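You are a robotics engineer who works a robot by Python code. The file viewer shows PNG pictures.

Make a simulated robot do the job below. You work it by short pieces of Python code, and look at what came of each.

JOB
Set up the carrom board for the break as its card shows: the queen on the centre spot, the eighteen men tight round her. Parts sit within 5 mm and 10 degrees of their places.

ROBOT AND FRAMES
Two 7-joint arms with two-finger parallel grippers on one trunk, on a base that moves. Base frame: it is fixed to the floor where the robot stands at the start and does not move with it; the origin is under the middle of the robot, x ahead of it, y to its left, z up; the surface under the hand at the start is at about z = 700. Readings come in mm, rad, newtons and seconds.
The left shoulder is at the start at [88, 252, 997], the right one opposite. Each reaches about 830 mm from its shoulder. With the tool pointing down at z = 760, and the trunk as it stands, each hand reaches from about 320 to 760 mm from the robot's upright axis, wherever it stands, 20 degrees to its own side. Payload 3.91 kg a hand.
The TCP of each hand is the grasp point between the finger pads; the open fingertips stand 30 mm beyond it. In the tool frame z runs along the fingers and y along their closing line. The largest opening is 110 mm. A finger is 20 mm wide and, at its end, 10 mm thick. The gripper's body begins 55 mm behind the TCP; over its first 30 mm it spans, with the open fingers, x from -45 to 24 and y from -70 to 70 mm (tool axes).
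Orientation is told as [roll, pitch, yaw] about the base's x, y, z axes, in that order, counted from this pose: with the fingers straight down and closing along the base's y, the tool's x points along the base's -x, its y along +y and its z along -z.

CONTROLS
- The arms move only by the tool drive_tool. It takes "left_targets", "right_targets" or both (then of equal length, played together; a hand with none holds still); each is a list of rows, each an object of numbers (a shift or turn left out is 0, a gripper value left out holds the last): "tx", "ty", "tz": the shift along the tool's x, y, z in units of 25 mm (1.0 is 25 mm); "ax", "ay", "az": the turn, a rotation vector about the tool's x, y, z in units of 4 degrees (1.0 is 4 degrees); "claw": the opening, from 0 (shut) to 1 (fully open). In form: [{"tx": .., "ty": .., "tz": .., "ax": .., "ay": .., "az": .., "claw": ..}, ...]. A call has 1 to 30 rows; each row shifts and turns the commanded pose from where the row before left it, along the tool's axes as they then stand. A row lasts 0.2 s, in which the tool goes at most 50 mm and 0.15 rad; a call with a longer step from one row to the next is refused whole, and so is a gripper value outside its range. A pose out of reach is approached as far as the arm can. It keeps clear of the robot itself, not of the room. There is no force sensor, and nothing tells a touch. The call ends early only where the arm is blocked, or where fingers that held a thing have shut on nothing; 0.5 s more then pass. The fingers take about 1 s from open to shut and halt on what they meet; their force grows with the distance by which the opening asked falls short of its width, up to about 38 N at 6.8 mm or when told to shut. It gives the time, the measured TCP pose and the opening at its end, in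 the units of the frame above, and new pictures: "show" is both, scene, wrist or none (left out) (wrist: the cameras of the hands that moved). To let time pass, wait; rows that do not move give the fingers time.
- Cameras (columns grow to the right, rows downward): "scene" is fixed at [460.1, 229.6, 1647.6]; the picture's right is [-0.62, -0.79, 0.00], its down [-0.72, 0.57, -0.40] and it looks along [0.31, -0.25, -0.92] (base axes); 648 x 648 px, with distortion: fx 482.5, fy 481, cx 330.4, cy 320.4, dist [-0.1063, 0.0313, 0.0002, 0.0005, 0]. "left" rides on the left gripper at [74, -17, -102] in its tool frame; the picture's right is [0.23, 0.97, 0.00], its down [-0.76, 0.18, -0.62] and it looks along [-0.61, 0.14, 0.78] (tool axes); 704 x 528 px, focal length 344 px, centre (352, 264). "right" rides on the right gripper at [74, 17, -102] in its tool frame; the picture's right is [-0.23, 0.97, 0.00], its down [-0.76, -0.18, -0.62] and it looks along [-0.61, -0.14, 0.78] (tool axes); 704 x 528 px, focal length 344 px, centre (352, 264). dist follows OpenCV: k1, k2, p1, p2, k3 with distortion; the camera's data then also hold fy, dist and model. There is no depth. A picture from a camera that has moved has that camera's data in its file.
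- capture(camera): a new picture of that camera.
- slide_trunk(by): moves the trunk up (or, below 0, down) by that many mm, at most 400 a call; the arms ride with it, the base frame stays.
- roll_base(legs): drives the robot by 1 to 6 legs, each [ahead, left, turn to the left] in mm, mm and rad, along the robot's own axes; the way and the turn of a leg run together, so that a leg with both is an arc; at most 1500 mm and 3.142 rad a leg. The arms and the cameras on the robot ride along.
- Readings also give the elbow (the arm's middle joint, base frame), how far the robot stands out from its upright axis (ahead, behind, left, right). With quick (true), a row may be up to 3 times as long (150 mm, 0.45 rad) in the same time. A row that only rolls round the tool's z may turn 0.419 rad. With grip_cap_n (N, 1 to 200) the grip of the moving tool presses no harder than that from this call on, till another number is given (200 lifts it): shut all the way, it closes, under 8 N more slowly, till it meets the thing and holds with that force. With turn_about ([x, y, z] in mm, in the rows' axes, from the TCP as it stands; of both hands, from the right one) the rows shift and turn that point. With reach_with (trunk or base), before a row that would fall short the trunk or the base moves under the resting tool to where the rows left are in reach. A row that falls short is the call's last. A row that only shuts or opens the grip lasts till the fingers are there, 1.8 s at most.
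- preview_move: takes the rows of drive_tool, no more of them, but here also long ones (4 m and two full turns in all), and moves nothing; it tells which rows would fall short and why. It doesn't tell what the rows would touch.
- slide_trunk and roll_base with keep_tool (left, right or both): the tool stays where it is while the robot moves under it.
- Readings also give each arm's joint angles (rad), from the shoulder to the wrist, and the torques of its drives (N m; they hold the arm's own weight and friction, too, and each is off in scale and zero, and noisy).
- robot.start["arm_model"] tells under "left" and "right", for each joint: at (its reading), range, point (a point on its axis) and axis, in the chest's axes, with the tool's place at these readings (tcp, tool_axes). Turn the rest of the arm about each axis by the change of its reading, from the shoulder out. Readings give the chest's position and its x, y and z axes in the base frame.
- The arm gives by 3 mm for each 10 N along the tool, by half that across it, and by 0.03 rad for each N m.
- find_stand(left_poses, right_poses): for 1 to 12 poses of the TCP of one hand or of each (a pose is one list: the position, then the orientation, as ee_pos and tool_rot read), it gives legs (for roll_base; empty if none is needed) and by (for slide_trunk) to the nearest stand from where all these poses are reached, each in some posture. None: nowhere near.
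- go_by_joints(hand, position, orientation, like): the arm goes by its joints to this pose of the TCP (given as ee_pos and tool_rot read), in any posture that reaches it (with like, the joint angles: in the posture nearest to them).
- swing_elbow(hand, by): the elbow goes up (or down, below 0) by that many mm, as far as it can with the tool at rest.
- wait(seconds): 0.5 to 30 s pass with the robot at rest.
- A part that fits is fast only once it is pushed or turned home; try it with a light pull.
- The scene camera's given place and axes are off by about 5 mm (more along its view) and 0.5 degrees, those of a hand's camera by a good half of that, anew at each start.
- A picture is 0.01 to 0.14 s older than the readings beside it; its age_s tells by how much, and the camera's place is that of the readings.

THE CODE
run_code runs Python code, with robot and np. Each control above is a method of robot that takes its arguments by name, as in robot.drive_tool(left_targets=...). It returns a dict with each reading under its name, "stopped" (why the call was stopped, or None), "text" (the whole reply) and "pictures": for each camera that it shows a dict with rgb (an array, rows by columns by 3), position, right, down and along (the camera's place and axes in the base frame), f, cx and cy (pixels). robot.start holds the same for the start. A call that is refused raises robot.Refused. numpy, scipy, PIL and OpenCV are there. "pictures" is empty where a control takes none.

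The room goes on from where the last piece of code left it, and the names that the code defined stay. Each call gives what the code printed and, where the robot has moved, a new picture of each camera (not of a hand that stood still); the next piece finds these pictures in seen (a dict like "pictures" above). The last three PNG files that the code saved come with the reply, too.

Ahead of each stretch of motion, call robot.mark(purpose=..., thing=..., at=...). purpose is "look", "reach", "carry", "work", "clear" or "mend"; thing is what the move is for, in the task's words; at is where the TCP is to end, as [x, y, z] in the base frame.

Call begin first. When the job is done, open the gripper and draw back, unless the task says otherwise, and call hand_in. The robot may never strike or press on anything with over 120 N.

Request:
begin()

```text
The code runs in /workdir/runs/start0.
time_s: 0.0
left_ee_pos: [348.3, 112.5, 906.0]
left_tool_rot: [0.001, 0.0, -0.001]
left_width: 110.1
left_joint angles: [2.026, 0.49, -1.03, 2.321, 1.782, -2.007, 1.836]
left_joint torques: [13.05, 1.61, 6.55, -0.89, 0.1, 0.05, -0.02]
left_elbow: [392.8, 385.2, 959.9]
right_ee_pos: [408.7, -137.1, 974.7]
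right_tool_rot: [0.0, -0.001, 0.0]
right_width: 109.9
right_joint angles: [2.244, 0.579, -1.066, 2.068, 1.88, -2.011, 1.569]
right_joint torques: [14.95, -0.42, 6.57, -3.16, -0.01, 0.19, 0.16]
right_elbow: [380.9, -411.8, 1026.8]
trunk travel left (down, up): [-256.0, 258.0]
robot x, y, heading: [1.1, 1.6, 0.003]
stands out: [469.0, 321.0, 460.0, 487.0]
chest position: [71.5, -0.2, 1010.2]
chest axes: [[0.8102, 0.0, -0.5862], [0.0, 1.0, 0.0], [0.5862, 0.0, 0.8102]]
at 0 s; pictures: scene, right, left
```

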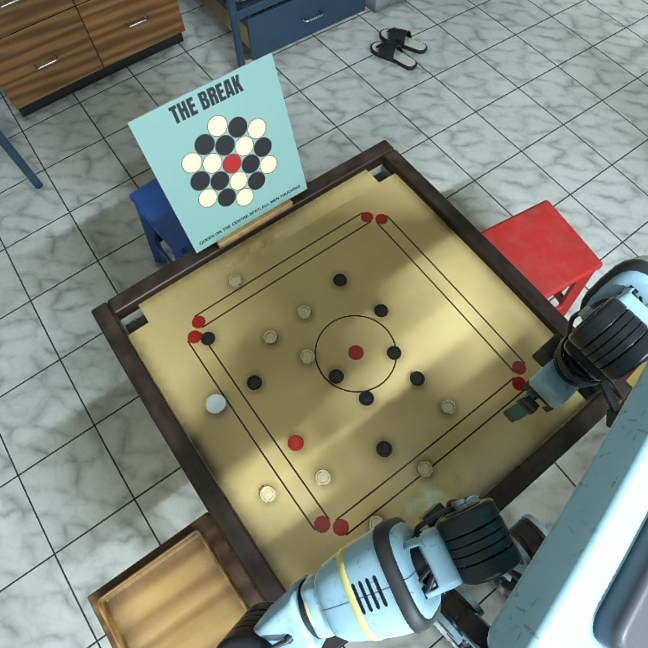

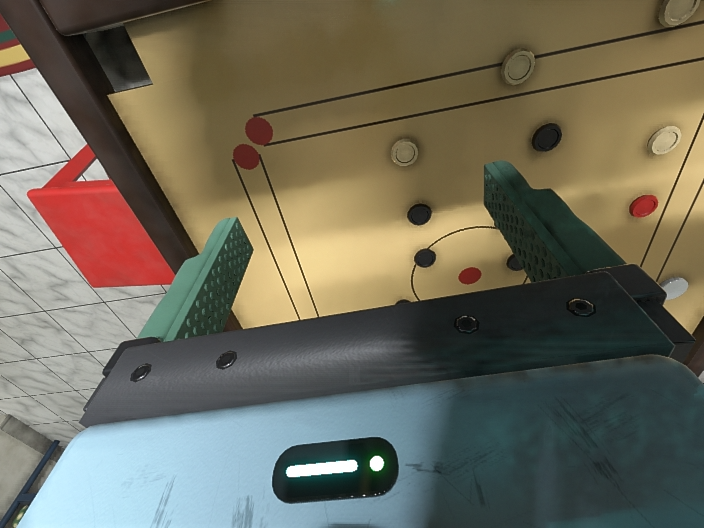

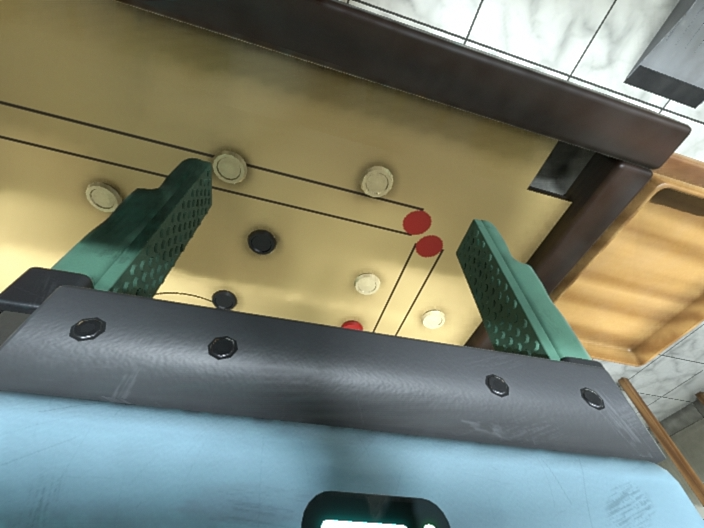

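```python
import cv2, json
from PIL import Image
S=robot.start
print(S.keys())
for k,p in S['pictures'].items():
    print(k,{a:(b if a!='rgb' else b.shape) for a,b in p.items()})
print(S['arm_model'])
sc=S['pictures']['scene']['rgb']
Image.fromarray(sc[40:270,110:330]).resize((1100,1150),Image.LANCZOS).save('card.png')
Image.fromarray(sc[130:580,90:600]).resize((1530,1350),Image.LANCZOS).save('board.png')
print([m for m in dir(robot) if not m.startswith('_')])
```

```text
dict_keys(['stopped', 'text', 'time_s', 'left_ee_pos', 'left_tool_rot', 'left_width', 'left_joint angles', 'left_joint torques', 'left_elbow', 'right_ee_pos', 'right_tool_rot', 'right_width', 'right_joint angles', 'right_joint torques', 'right_elbow', 'trunk travel left (down, up)', 'robot x, y, heading', 'stands out', 'chest position', 'chest axes', 'pictures', 'arm_model'])
scene {'position': array([ 460.1,  229.6, 1647.6]), 'right': array([-0.6181, -0.7861,  0.    ]), 'down': array([-0.7206,  0.5666, -0.3996]), 'along': array([ 0.3141, -0.247 , -0.9167]), 'f': 482.5, 'cx': 330.4, 'cy': 320.4, 'fy': 481.0, 'dist': array([-0.1063,  0.0313,  0.0002,  0.0005,  0.    ]), 'model': 'radial', 'age_s': 0.123, 'rgb': (648, 648, 3)}
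right {'position': array([ 336.4, -122.3, 1077.8]), 'right': array([ 2.267e-01,  9.740e-01, -9.000e-04]), 'down': array([ 0.7619, -0.1769,  0.6231]), 'along': array([ 0.6068, -0.142 , -0.7821]), 'f': 344.2, 'cx': 352.0, 'cy': 264.0, 'age_s': 0.111, 'rgb': (528, 704, 3)}
left {'position': array([ 276.3,   93.1, 1008.7]), 'right': array([-2.268e-01,  9.740e-01,  3.000e-04]), 'down': array([0.7625, 0.1773, 0.6222]), 'along': array([ 0.6059,  0.1414, -0.7829]), 'f': 344.2, 'cx': 352.0, 'cy': 264.0, 'age_s': 0.096, 'rgb': (528, 704, 3)}
{'left': {'at': [2.0258, 0.49009, -1.02974, 2.32164, 1.78128, -2.008, 1.83678], 'range': [[-1.15192, 2.96706], [-0.40143, 2.56563], [-2.56563, 2.56563], [0.03491, 2.51327], [-2.86234, 2.86234], [-2.00713, 2.00713], [-3.00197, 3.00197]], 'point': [[20.0, 182.0, 0.0], [20.0, 252.0, 0.0], [99.1, 299.0, 38.7], [287.8, 386.0, 148.2], [264.6, 294.9, 189.8], [172.5, 112.3, 232.3], [204.7, 112.3, 187.7]], 'axis': [[0.0, -1.0, 0.0], [-0.4394, 0.0, 0.8983], [-0.7925, -0.4708, -0.3877], [0.5945, -0.4544, -0.6634], [0.4411, 0.8741, -0.2034], [-0.7817, 0.2629, -0.5655], [-0.5861, 0.0, 0.8102]], 'slides': [False, False, False, False, False, False, False], 'tcp': [283.9, 112.3, 78.4], 'tool_axes': [[-0.8102, 0.0, -0.5861], [0.0, 1.0, 0.0], [0.5861, 0.0, -0.8102]]}, 'right': {'at': [2.24432, 0.57962, -1.06692, 2.06734, 1.88007, -2.0101, 1.56835], 'range': [[-1.15192, 2.96706], [-0.40143, 2.56563], [-2.56563, 2.56563], [0.03491, 2.51327], [-2.86234, 2.86234], [-2.00713, 2.00713], [-3.00197, 3.00197]], 'point': [[20.0, -182.0, 0.0], [20.0, -252.0, 0.0], [85.3, -306.7, 52.1], [239.9, -412.3, 194.0], [233.9, -327.3, 251.4], [182.3, -138.2, 323.8], [214.6, -138.2, 279.2]], 'axis': [[0.0, -1.0, 0.0], [0.6237, 0.0, -0.7816], [0.654, -0.5477, 0.5219], [-0.7529, -0.404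, 0.5195], [-0.2468, 0.9051, 0.3462], [0.8103, -0.0032, 0.586], [0.586, -0.0002, -0.8103]], 'slides': [False, False, False, False, False, False, False], 'tcp': [293.7, -138.2, 169.8], 'tool_axes': [[-0.8103, 0.0007, -0.586], [0.0007, 1.0, 0.0003], [0.586, -0.0002, -0.8103]]}}
['Refused', 'start']
at 0 s; pictures: card.png, board.png
```

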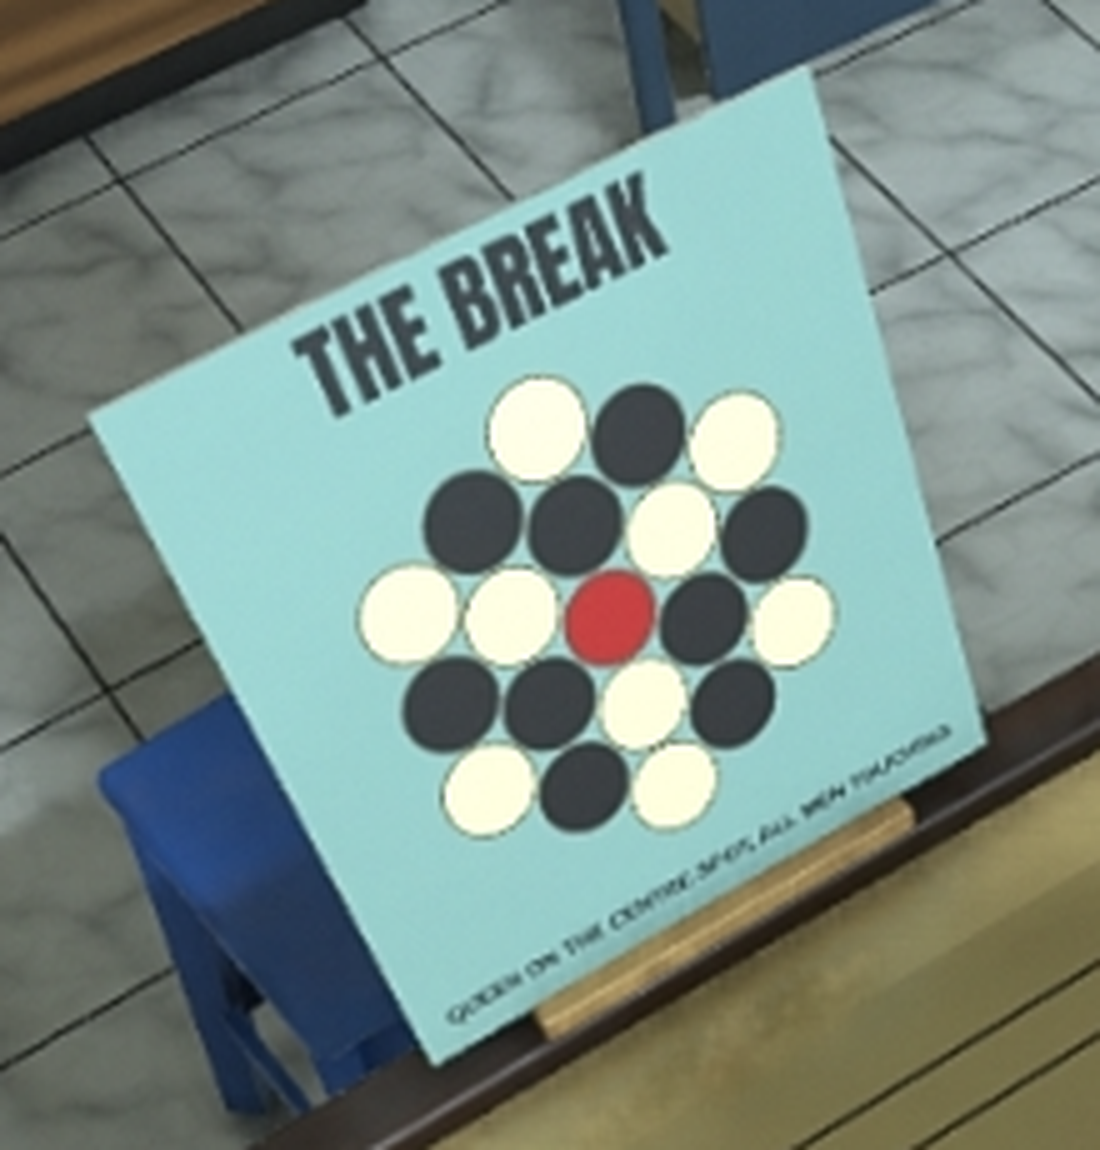

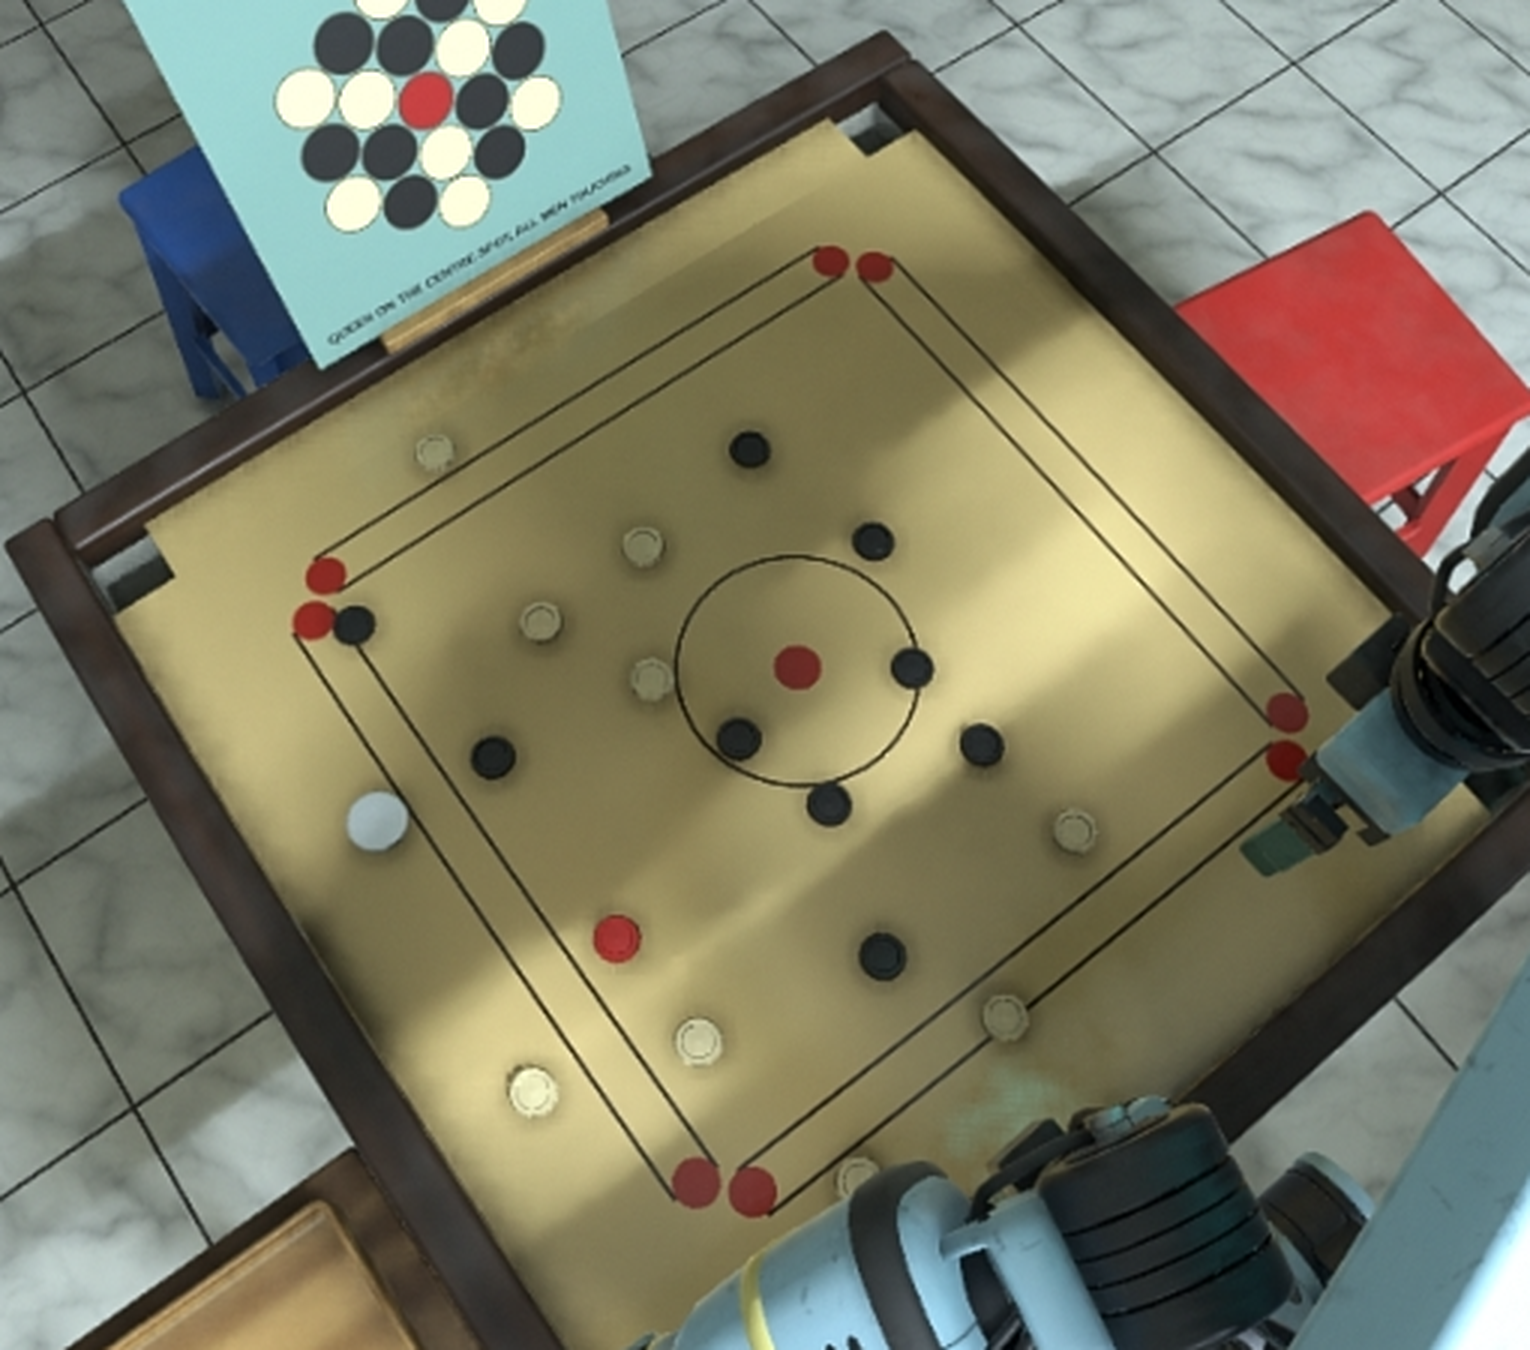

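```python
def camR(p): return np.array([p['right'],p['down'],p['along']],float)
def Kof(p): return np.array([[p['f'],0,p['cx']],[0,p.get('fy',p['f']),p['cy']],[0,0,1.]])
def Dof(p): return np.array(p.get('dist',np.zeros(5)),float)
def proj(p,P):
    P=np.atleast_2d(np.array(P,float)); c=(P-p['position'])@camR(p).T
    x=c[:,0]/c[:,2]; y=c[:,1]/c[:,2]; k1,k2,p1,p2,k3=Dof(p); r2=x*x+y*y
    g=1+k1*r2+k2*r2*r2+k3*r2**3
    xd=x*g+2*p1*x*y+p2*(r2+2*x*x); yd=y*g+p1*(r2+2*y*y)+2*p2*x*y
    uv=np.c_[p['f']*xd+p['cx'],p.get('fy',p['f'])*yd+p['cy']]
    uv[c[:,2]<=1]=-1e4
    return uv
def ray(p,uv):
    uv=np.array(uv,float).reshape(-1,1,2)
    n=cv2.undistortPoints(uv,Kof(p),Dof(p)).reshape(-1,2)
    d=np.c_[n,np.ones(len(n))]@camR(p)
    return d/np.linalg.norm(d,axis=1)[:,None]
def back(p,uv,z):
    d=ray(p,uv); t=(z-p['position'][2])/d[:,2]
    return p['position']+d*t[:,None]
def topview(p,z,x0,x1,y0,y1,s=1.5):
    # up = +x, left = +y
    xs=x1-(np.arange(int((x1-x0)*s)))/s; ys=y1-(np.arange(int((y1-y0)*s)))/s
    X,Y=np.meshgrid(xs,ys,indexing='ij')
    uv=proj(p,np.c_[X.ravel(),Y.ravel(),np.full(X.size,z)]).reshape(X.shape+(2,)).astype(np.float32)
    return cv2.remap(np.ascontiguousarray(p['rgb']),uv[...,0],uv[...,1],cv2.INTER_CUBIC)
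def grid(im,x0,x1,y0,y1,s,step=100):
    im=im.copy()
    for x in np.arange(np.ceil(x0/step)*step,x1,step):
        r=int(round((x1-x)*s)); cv2.line(im,(0,r),(15,r),(0,255,255),1); cv2.putText(im,str(int(x)),(17,r+4),0,0.45,(0,255,255),1)
        for y in np.arange(np.ceil(y0/step)*step,y1,step):
            c=int(round((y1-y)*s)); cv2.drawMarker(im,(c,r),(0,255,255),0,5,1)
    for y in np.arange(np.ceil(y0/step)*step,y1,step):
        c=int(round((y1-y)*s)); cv2.putText(im,str(int(y)),(c-15,14),0,0.45,(0,255,255),1)
    return im
P0=S['pictures']
box=(200,1200,-500,550)
for k in ['scene','left','right']:
    Image.fromarray(grid(topview(P0[k],700,*box,1.1),*box,1.1)).save(f'top_{k}.png')
```

```text
at 0 s; pictures: top_scene.png, top_left.png, top_right.png
```

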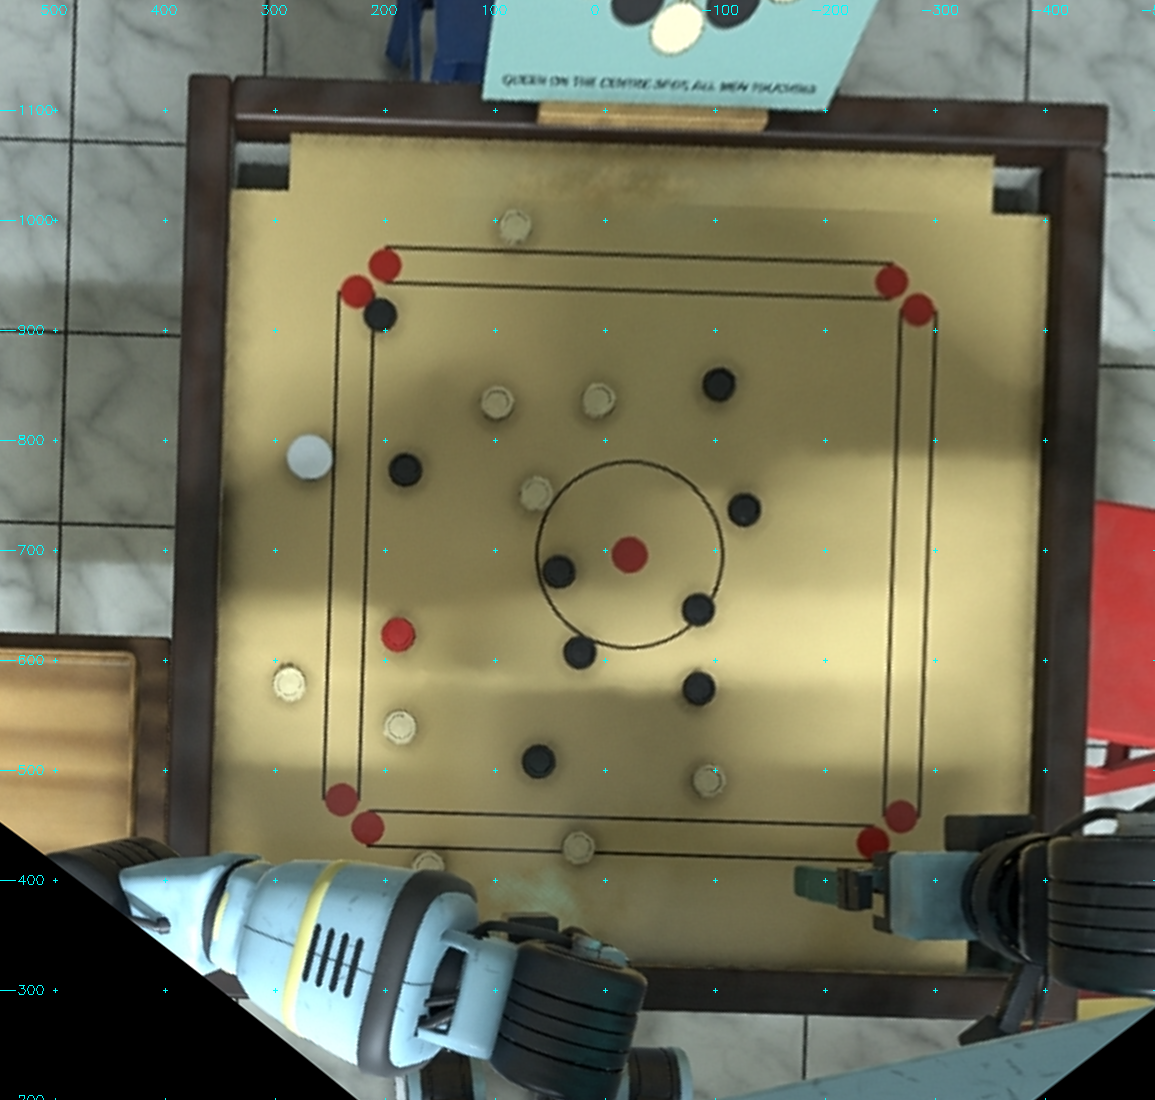

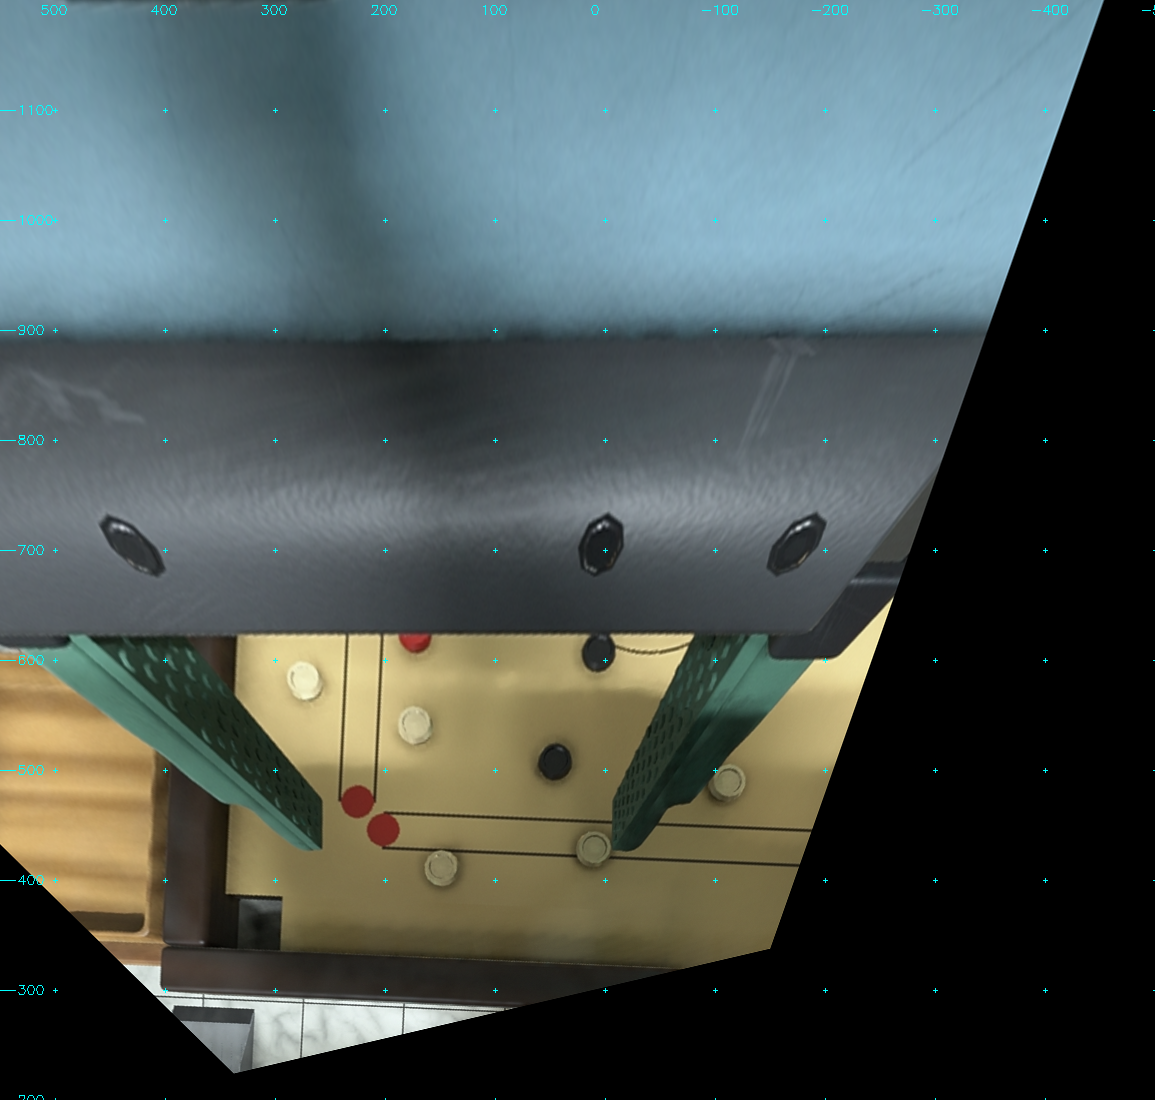

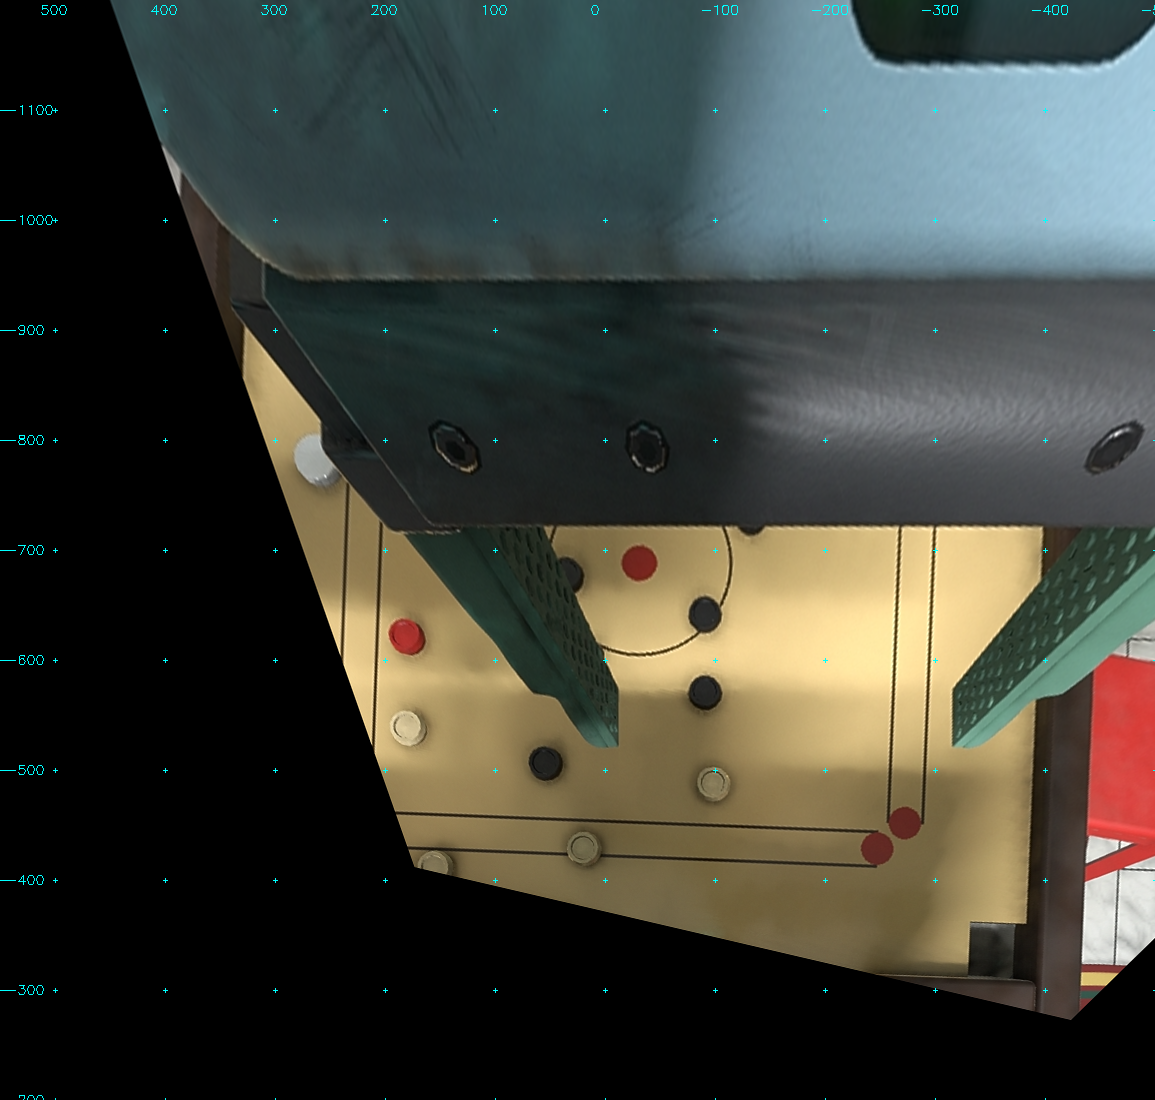

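```python
c=np.array([[88,412],[808,65],[988,742],[436,1068]],float)
c=(c+0.5)/5-0.5+[110,40]
p=P0['scene']
d=ray(p,c)
# parallelogram: t0 d0 - t1 d1 + t2 d2 - t3 d3=0
A=np.c_[d[0],-d[1],d[2]]; t=np.linalg.solve(A,d[3]); t=np.r_[t,1]
Q=d*t[:,None]
s=(730-p['position'][2])/Q[3,2]; Q=Q*s+p['position']
print(Q, np.linalg.norm(Q[1]-Q[0]),np.linalg.norm(Q[3]-Q[0]), (Q[1]-Q[0])@(Q[3]-Q[0]))
W=int(np.linalg.norm(Q[1]-Q[0])*3);H=int(np.linalg.norm(Q[3]-Q[0])*3)
U,V=np.meshgrid(np.arange(W)/W,np.arange(H)/H)
PP=Q[0]+U[...,None]*(Q[1]-Q[0])+V[...,None]*(Q[3]-Q[0])
uv=proj(p,PP.reshape(-1,3)).reshape(H,W,2).astype(np.float32)
Image.fromarray(cv2.remap(np.ascontiguousarray(p['rgb']),uv[...,0],uv[...,1],cv2.INTER_CUBIC)).save('card.png')
Image.fromarray(P0['left']['rgb'][80:380,40:620]).resize((1740,900),Image.LANCZOS).save('l.png')
Image.fromarray(P0['right']['rgb'][0:380,100:704]).resize((1510,950),Image.LANCZOS).save('r.png')
```

```text
[[1189.31544604  110.4057472  1038.42640107]
 [1186.12291395 -195.94227618 1030.6843347 ]
 [1084.99149995 -190.87852767  722.25793363]
 [1088.18403204  115.4694957   730.        ]] 306.4624663496349 324.6229340694251 1159.453604810784
at 0 s; pictures: card.png, l.png, r.png
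```

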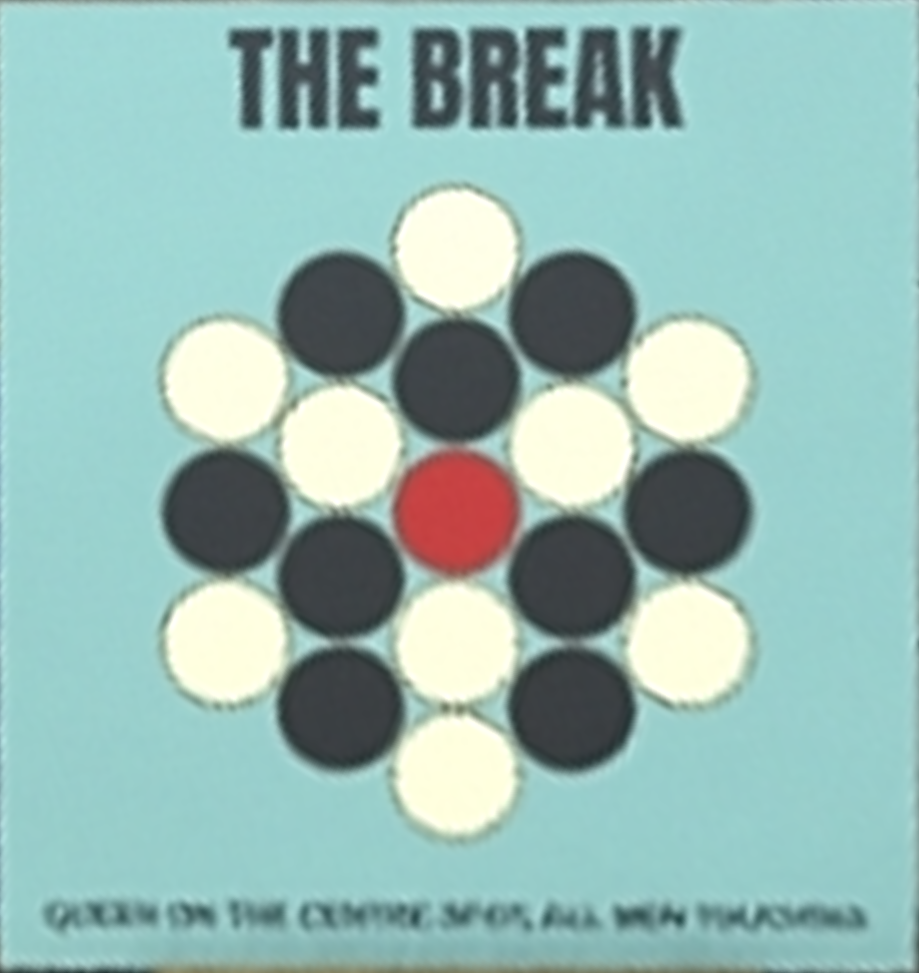

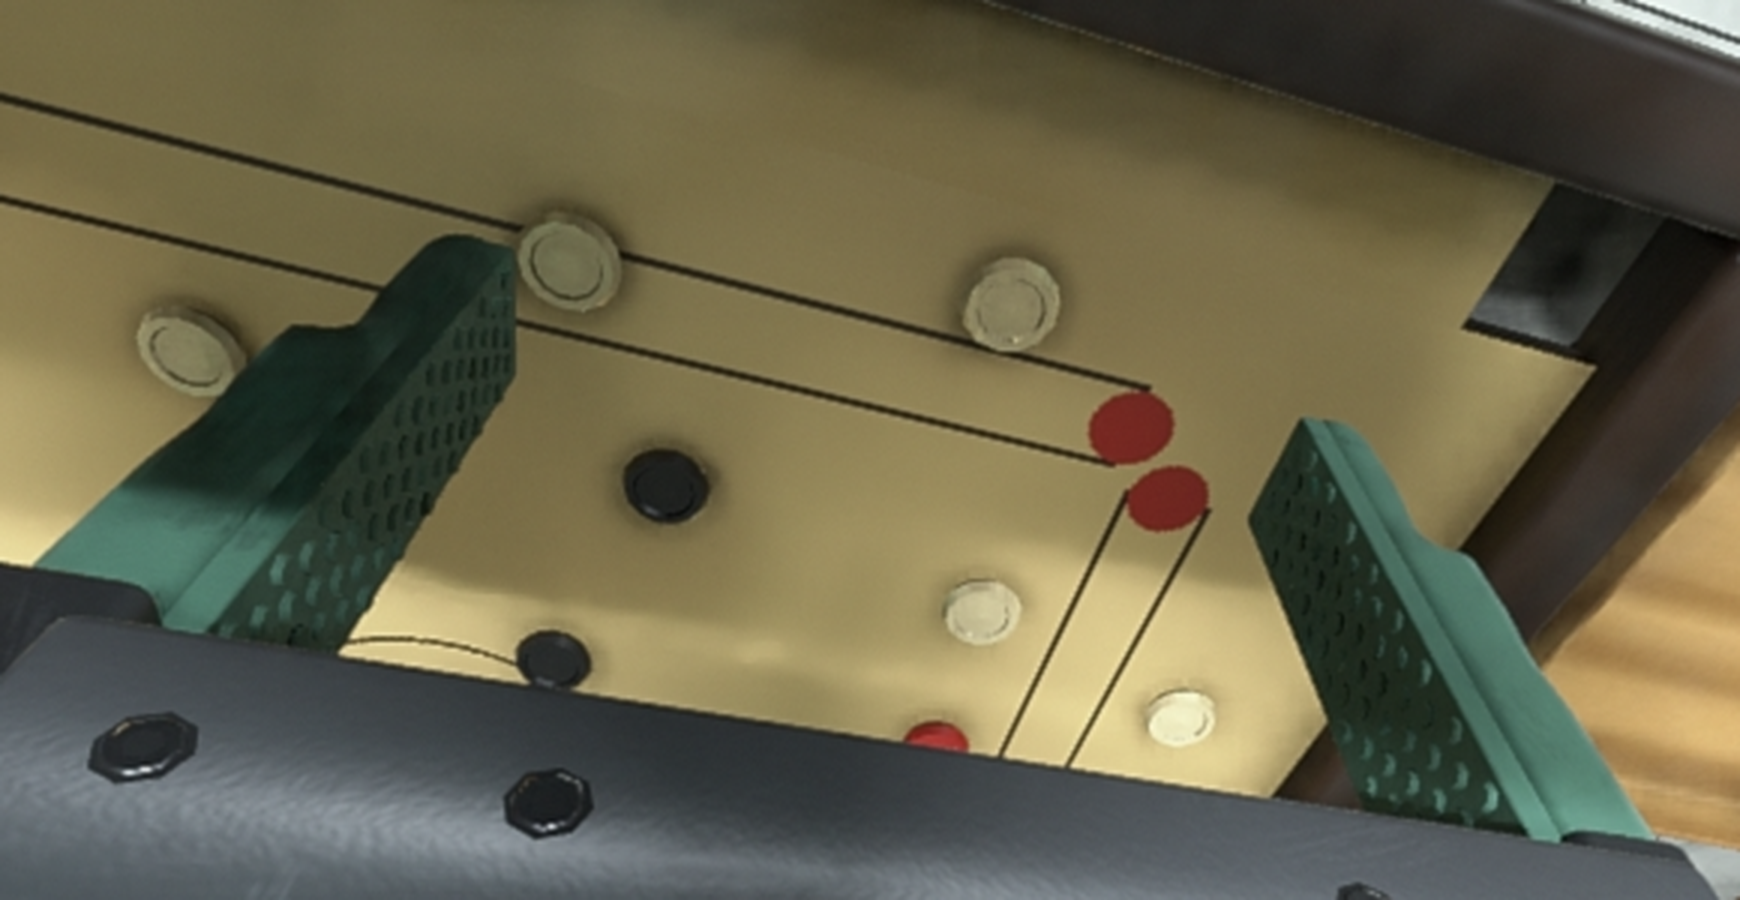

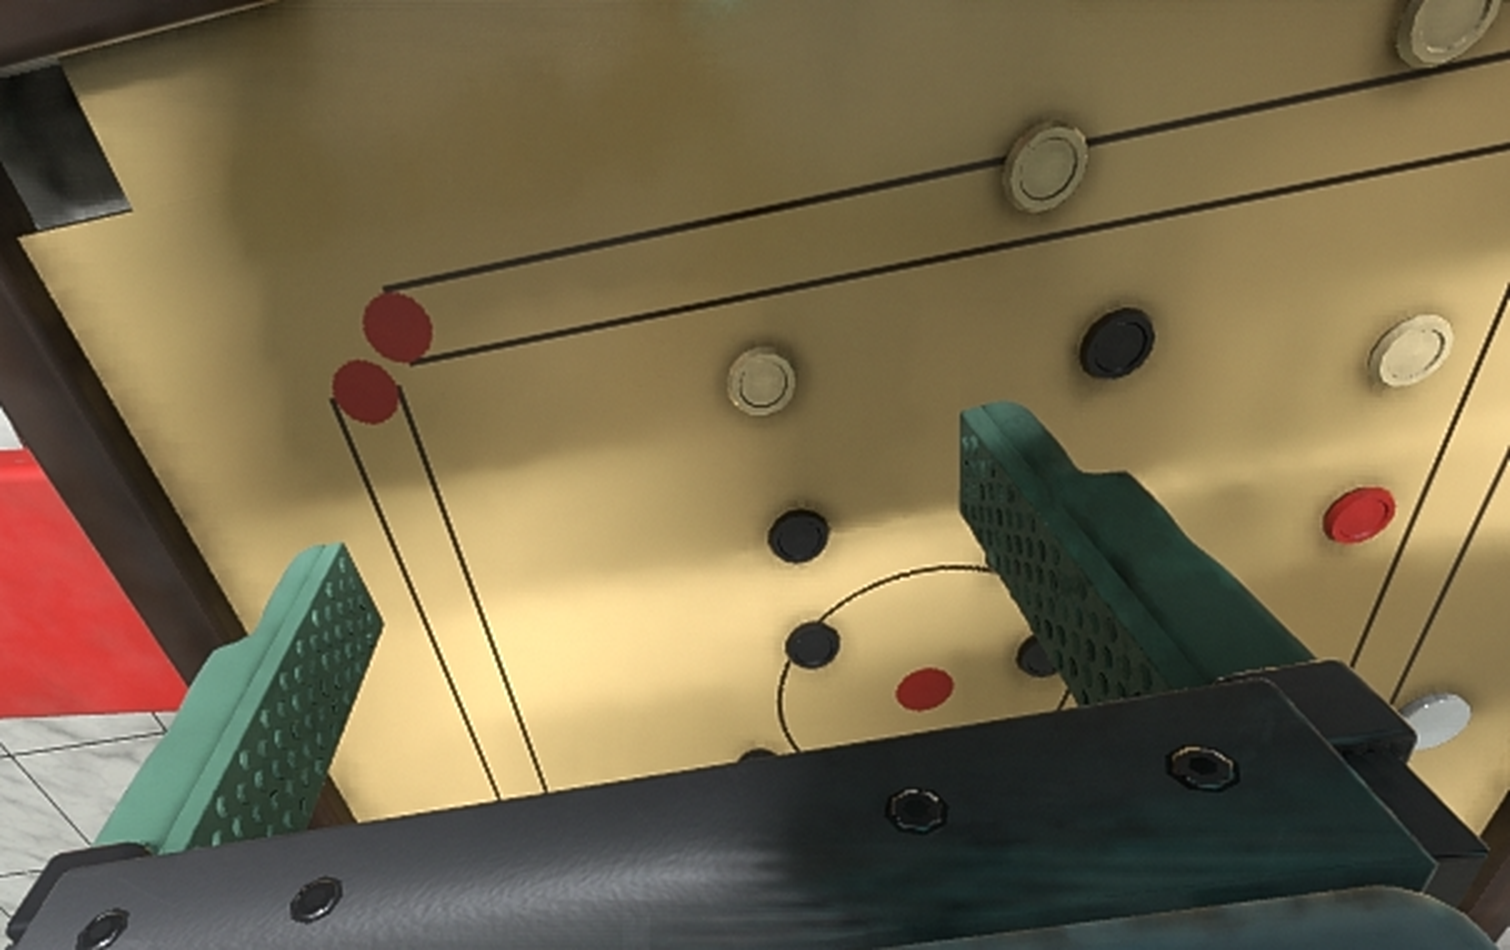

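```python
def tryit(f,**k):
    try:
        r=f(**k); return r['text'] if isinstance(r,dict) and 'text' in r else r
    except robot.Refused as e: return 'REFUSED '+str(e)
for name,k in [('centre L',dict(left_poses=[[690,-30,732,0,0,0]])),('centre R',dict(right_poses=[[690,-30,732,0,0,0]])),
  ('760 L',dict(left_poses=[[760,-30,732,0,0,0]])),
  ('835 L',dict(left_poses=[[835,0,732,0,0,0]])),
  ('850 R',dict(right_poses=[[850,-110,732,0,0,0]])),
  ('915 L',dict(left_poses=[[915,195,732,0,0,0]])),
  ('995 L',dict(left_poses=[[992,72,732,0,0,0]])),
  ('995 L t30',dict(left_poses=[[980,72,732,0,-0.52,0]])),
  ('995 L t45',dict(left_poses=[[975,72,730,0,-0.78,0]])),
  ]:
    print(name,tryit(robot.find_stand,**k))
Image.fromarray(sc[420:648,380:648]).resize((1340,1140),Image.LANCZOS).save('base.png')
```

```text
centre L legs: [[150.0, -75.0, 0.0]]
by: 0.0
centre R legs: [[150.0, 0.0, 0.0]]
by: 0.0
760 L legs: [[150.0, -75.0, 0.0], [0.0, 0.0, -0.262]]
by: 0.0
835 L legs: [[150.0, -75.0, 0.0], [0.0, 0.0, -0.524]]
by: 0.0
850 R legs: [[150.0, 0.0, 0.0], [0.0, 0.0, 0.524]]
by: 0.0
915 L legs: [[225.0, 0.0, 0.0], [0.0, 0.0, -0.524]]
by: 100.0
995 L legs: [[1200.0, -675.0, 0.0], [0.0, 0.0, 0.524]]
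by: 0.0
995 L t30 legs: [[225.0, 0.0, 0.0], [0.0, 0.0, -0.524]]
by: 100.0
995 L t45 legs: [[150.0, -75.0, 0.0], [0.0, 0.0, -0.524]]
by: 0.0
at 0 s; pictures: scene, base.png
```

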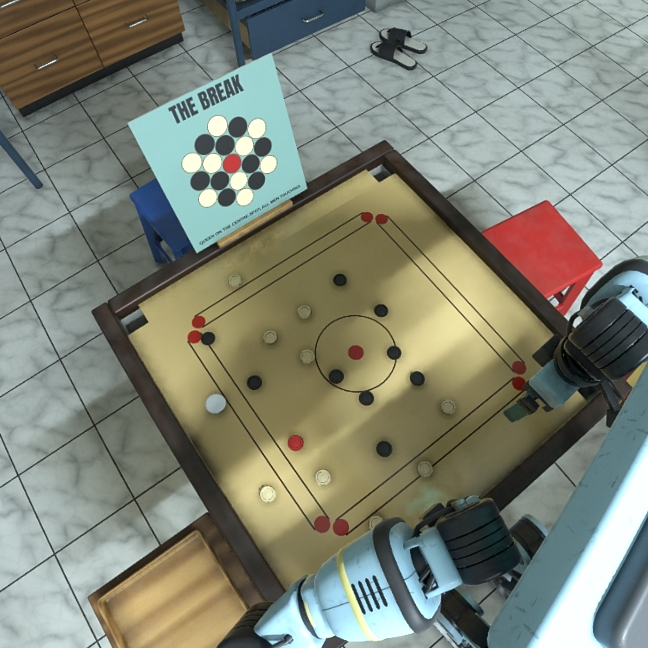

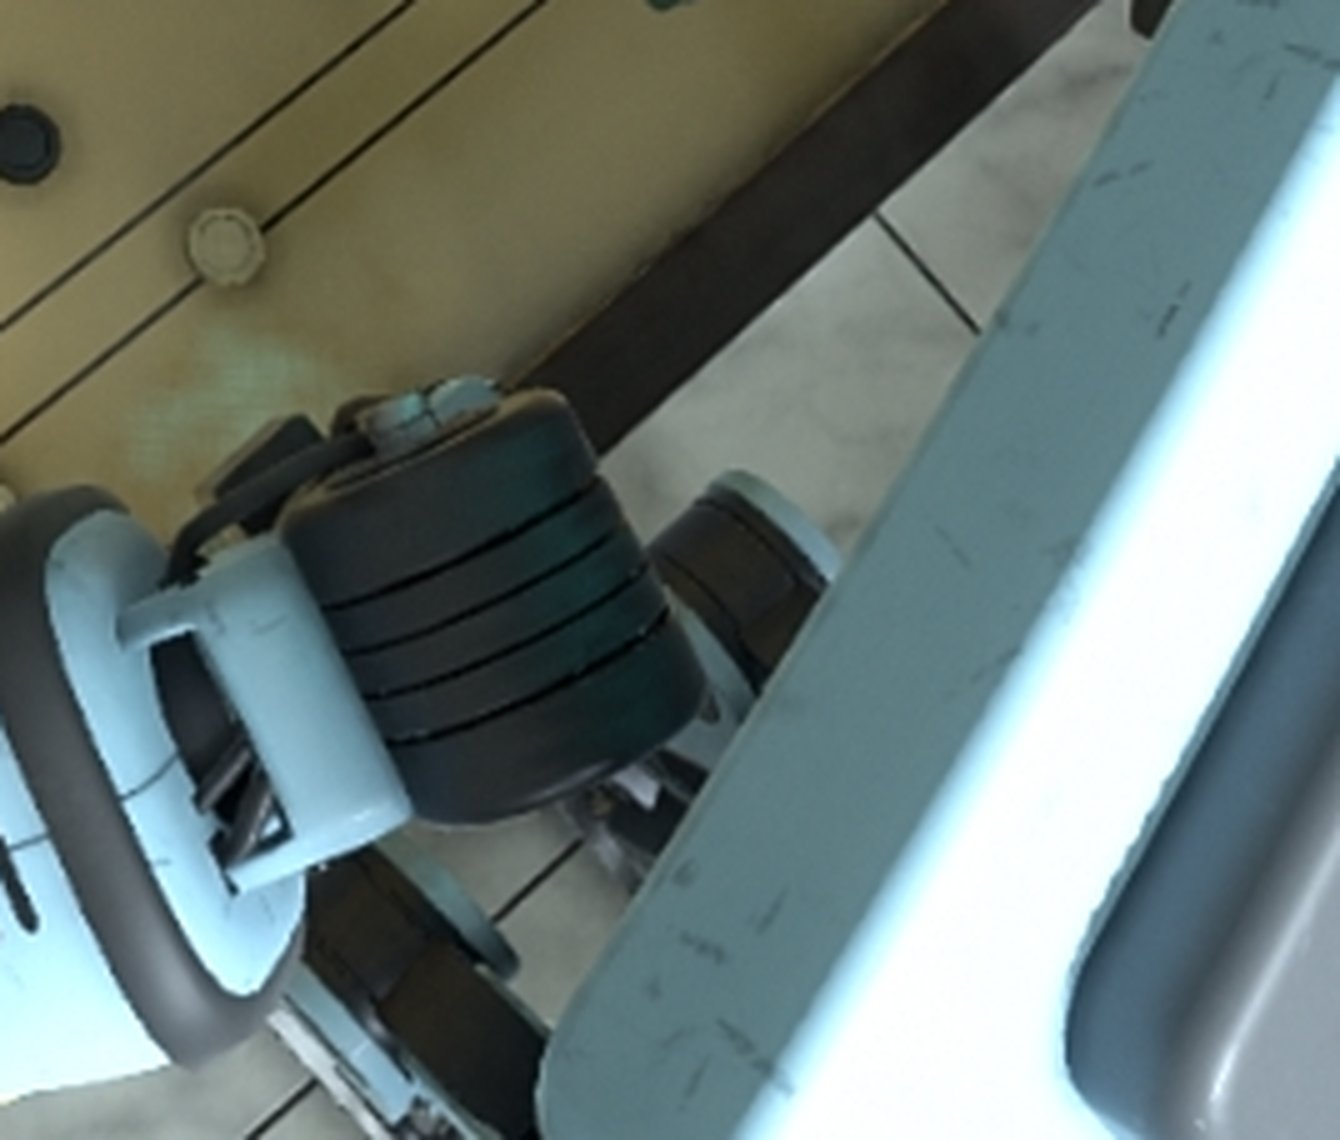

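```python
from scipy.optimize import least_squares
from scipy.spatial.transform import Rotation as Rot
from scipy.ndimage import map_coordinates, gaussian_filter, gaussian_filter1d
def sample(p,P,order=1):
    uv=proj(p,P.reshape(-1,3)); im=p['rgb'].astype(float)
    out=np.stack([map_coordinates(im[...,c],[uv[:,1],uv[:,0]],order=order,mode='constant',cval=np.nan) for c in range(3)],-1)
    return out.reshape(P.shape[:-1]+(3,))
def fitcirc(p,xy,z,r0,mode,win=5,fixr=False,it=3,n=72):
    xy=np.array(xy,float); r=r0
    for k in range(it):
        a=np.arange(n)*2*np.pi/n; rs=np.arange(r-win,r+win,0.1)
        P=np.stack([xy[0]+np.cos(a)[:,None]*rs,xy[1]+np.sin(a)[:,None]*rs,np.full((n,len(rs)),z)],-1)
        v=np.nan_to_num(sample(p,P))
        if mode=='line': g=-gaussian_filter1d(v[...,1],5,axis=1,mode='nearest')
        elif mode=='dark': g=gaussian_filter1d(v[...,1],6,axis=1,order=1,mode='nearest')
        elif mode=='white': g=-gaussian_filter1d(v[...,2],6,axis=1,order=1,mode='nearest')
        rr=rs[g.argmax(1)]; pts=xy+np.c_[np.cos(a),np.sin(a)]*rr[:,None]
        f=lambda q: np.linalg.norm(pts-q[:2],axis=1)-(r0 if fixr else q[2])
        s=least_squares(f,np.r_[xy,r],loss='cauchy',f_scale=0.4); xy=s.x[:2]; r=r0 if fixr else s.x[2]
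        win=max(2.5,win*0.7)
    return xy,r,np.median(abs(s.fun))
def tv(c,r): return np.array([1200-r/1.1,550-c/1.1])
spots_s={'C':(629,554),'FL':(385,265),'LF':(357,291),'FR':(891,281),'RF':(917,309),'LN':(341,799),'NL':(368,827),'NR':(873,842),'RN':(901,816)}
spots_l={'LN':(357,801),'NL':(383,829)}
spots_r={'C':(639,563),'NR':(877,848),'RN':(904,822)}
SP={}
for k,dd in [('scene',spots_s),('left',spots_l),('right',spots_r)]:
    for n,q in dd.items():
        xy,r,e=fitcirc(P0[k],tv(*q),700,15,'dark'); SP[k,n]=proj(P0[k],[*xy,700])[0]; print(k,n,xy.round(1),round(r,2),round(e,2))
print(fitcirc(P0['scene'],tv(629,554),700,85,'line',n=200))
men_s={'Q':(398,634),'W1':(428,866),'W2':(578,846),'W3':(709,780),'W4':(400,727),'W5':(289,683),'W6':(535,493),'W7':(497,402),'W8':(598,399),'W9':(515,226),
 'B1':(559,571),'B2':(698,609),'B3':(580,652),'B4':(698,689),'B5':(538,761),'B6':(744,509),'B7':(405,469),'B8':(718,384),'B9':(380,314),'S':(309,457)}
men_l={'W1':(441,868),'W2':(594,848),'W3':(727,782),'W4':(415,725),'W5':(304,681),'B5':(555,762),'B3':(598,653)}
men_r={'Q':(407,636),'W2':(583,848),'W3':(713,783),'W4':(408,727),'B5':(545,763),'B4':(705,692),'B2':(705,614)}
MP={}
for k,dd in [('scene',men_s),('left',men_l),('right',men_r)]:
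    for n,q in dd.items():
        xy,r,e=fitcirc(P0[k],tv(*q),700,21 if n=='S' else 15,'white' if n[0] in 'WS' else 'dark',win=3.5); MP[k,n]=proj(P0[k],[*xy,700])[0]; print(k,n,xy.round(1),round(r,2),round(e,2))
```

```text
scene C [695.9 -22.1] 16.57 0.2
scene FL [959.2 200.4] 14.72 0.33
scene LF [935.3 225.4] 14.85 0.45
scene FR [ 944.4 -260.3] 14.88 0.35
scene RF [ 918.7 -284. ] 14.83 0.37
scene LN [473.2 239.9] 15.02 0.21
scene NL [447.8 216.1] 14.94 0.2
scene NR [ 434.2 -243.3] 14.72 0.39
scene RN [ 458.  -268.7] 14.89 0.21
left LN [471.5 225.4] 14.75 0.18
left NL [446.1 202. ] 14.75 0.19
right C [688.4 -30.9] 16.04 0.19
right NR [ 429.  -247.1] 14.66 0.13
right RN [ 452.2 -272.1] 14.63 0.21
(array([696.0343436 , -22.07074708]), np.float64(84.41312243263276), np.float64(0.20759737584822346))
scene Q [623.2 188.3] 15.66 0.21
scene W1 [411.9 160.7] 13.92 0.39
scene W2 [429.5  24. ] 14.36 0.3
scene W3 [490.7 -95. ] 14.42 0.29
scene W4 [539.2 186.7] 14.05 0.31
scene W5 [578.6 287.4] 14.38 0.4
scene W6 [751.4  62.1] 15.26 0.55
scene W7 [835.   98.3] 14.34 0.29
scene W8 [837.6   5.8] 14.29 0.4
scene W9 [996.   81.7] 13.95 0.4
scene B1 [680.5  42.1] 15.27 0.27
scene B2 [646.  -84.4] 15.22 0.2
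scene B3 [607.2  23.1] 15.3 0.21
scene B4 [574.2 -85. ] 15.43 0.31
scene B5 [508.   60.7] 15.54 0.2
scene B6 [ 736.9 -126.3] 15.44 0.21
scene B7 [772.9 181.9] 15.38 0.2
scene B8 [ 850.6 -103.4] 15.5 0.29
scene B9 [913.9 204.7] 15.32 0.21
scene S [784.9 268.7] 20.08 0.31
left W1 [411.2 148.7] 15.88 0.2
left W2 [430.3   9.8] 14.37 0.19
left W3 [ 490.9 -112.8] 14.47 0.13
left W4 [540.9 173. ] 16.22 0.48
left W5 [581.4 273.9] 16.53 0.64
left B5 [507.4  45.8] 15.84 0.47
left B3 [606.5   6.3] 15.66 0.43
right Q [621. 180.] 15.59 0.55
right W2 [429.8  21. ] 13.98 0.21
right W3 [487.5 -98.2] 15.32 0.26
right W4 [538.5 179.6] 15.8 0.44
right B5 [506.2  54.3] 15.54 0.28
right B4 [570.5 -90.6] 15.42 0.2
right B2 [641.5 -90.6] 15.5 0.41
at 0 s; pictures: none, as the robot has not moved
```

```python
R0=np.diag([-1.,1,-1])
def toolR(rpy): return Rot.from_euler('xyz',rpy).as_matrix()@R0
for h in ['left','right']:
    R=toolR(S[h+'_tool_rot']); t=np.array(S[h+'_ee_pos']); p=P0[h]
    print(h,'cam in tool',(R.T@(p['position']-t)).round(2),(camR(p)@R).round(4))
    pts=np.array([[10,55,30],[-10,55,30],[10,-55,30],[-10,-55,30]])@R.T+t
    print(proj(p,pts).round(1))
def crop(rgb,u0,u1,v0,v1,s,marks=[]):
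    im=cv2.resize(np.ascontiguousarray(rgb[v0:v1,u0:u1]),None,fx=s,fy=s,interpolation=cv2.INTER_CUBIC)
    for u,v in marks: cv2.circle(im,(int(round((u-u0+.5)*s-.5)),int(round((v-v0+.5)*s-.5))),1,(255,0,255),-1)
    return im
a=np.hstack([crop(P0['left']['rgb'],160,230,150,230,10),crop(P0['left']['rgb'],445,515,205,285,10)])
b=np.hstack([crop(P0['right']['rgb'],195,265,205,285,10),crop(P0['right']['rgb'],470,540,150,230,10)])
Image.fromarray(np.vstack([a,b])).save('f.png')
```

```text
left cam in tool [  71.98  -19.37 -102.72] [[ 2.278e-01  9.738e-01  7.000e-04]
 [-7.623e-01  1.787e-01 -6.220e-01]
 [-6.058e-01  1.412e-01  7.830e-01]]
[[484.2 214.1]
 [464.9 249.8]
 [229.1 158.9]
 [228.5 202.8]]
right cam in tool [  72.2    14.8  -103.17] [[-0.2267  0.974   0.0011]
 [-0.7625 -0.1769 -0.6223]
 [-0.606  -0.142   0.7827]]
[[486.9 156.5]
 [486.4 200.6]
 [230.2 211.6]
 [248.7 247.5]]
at 0 s; pictures: f.png
```

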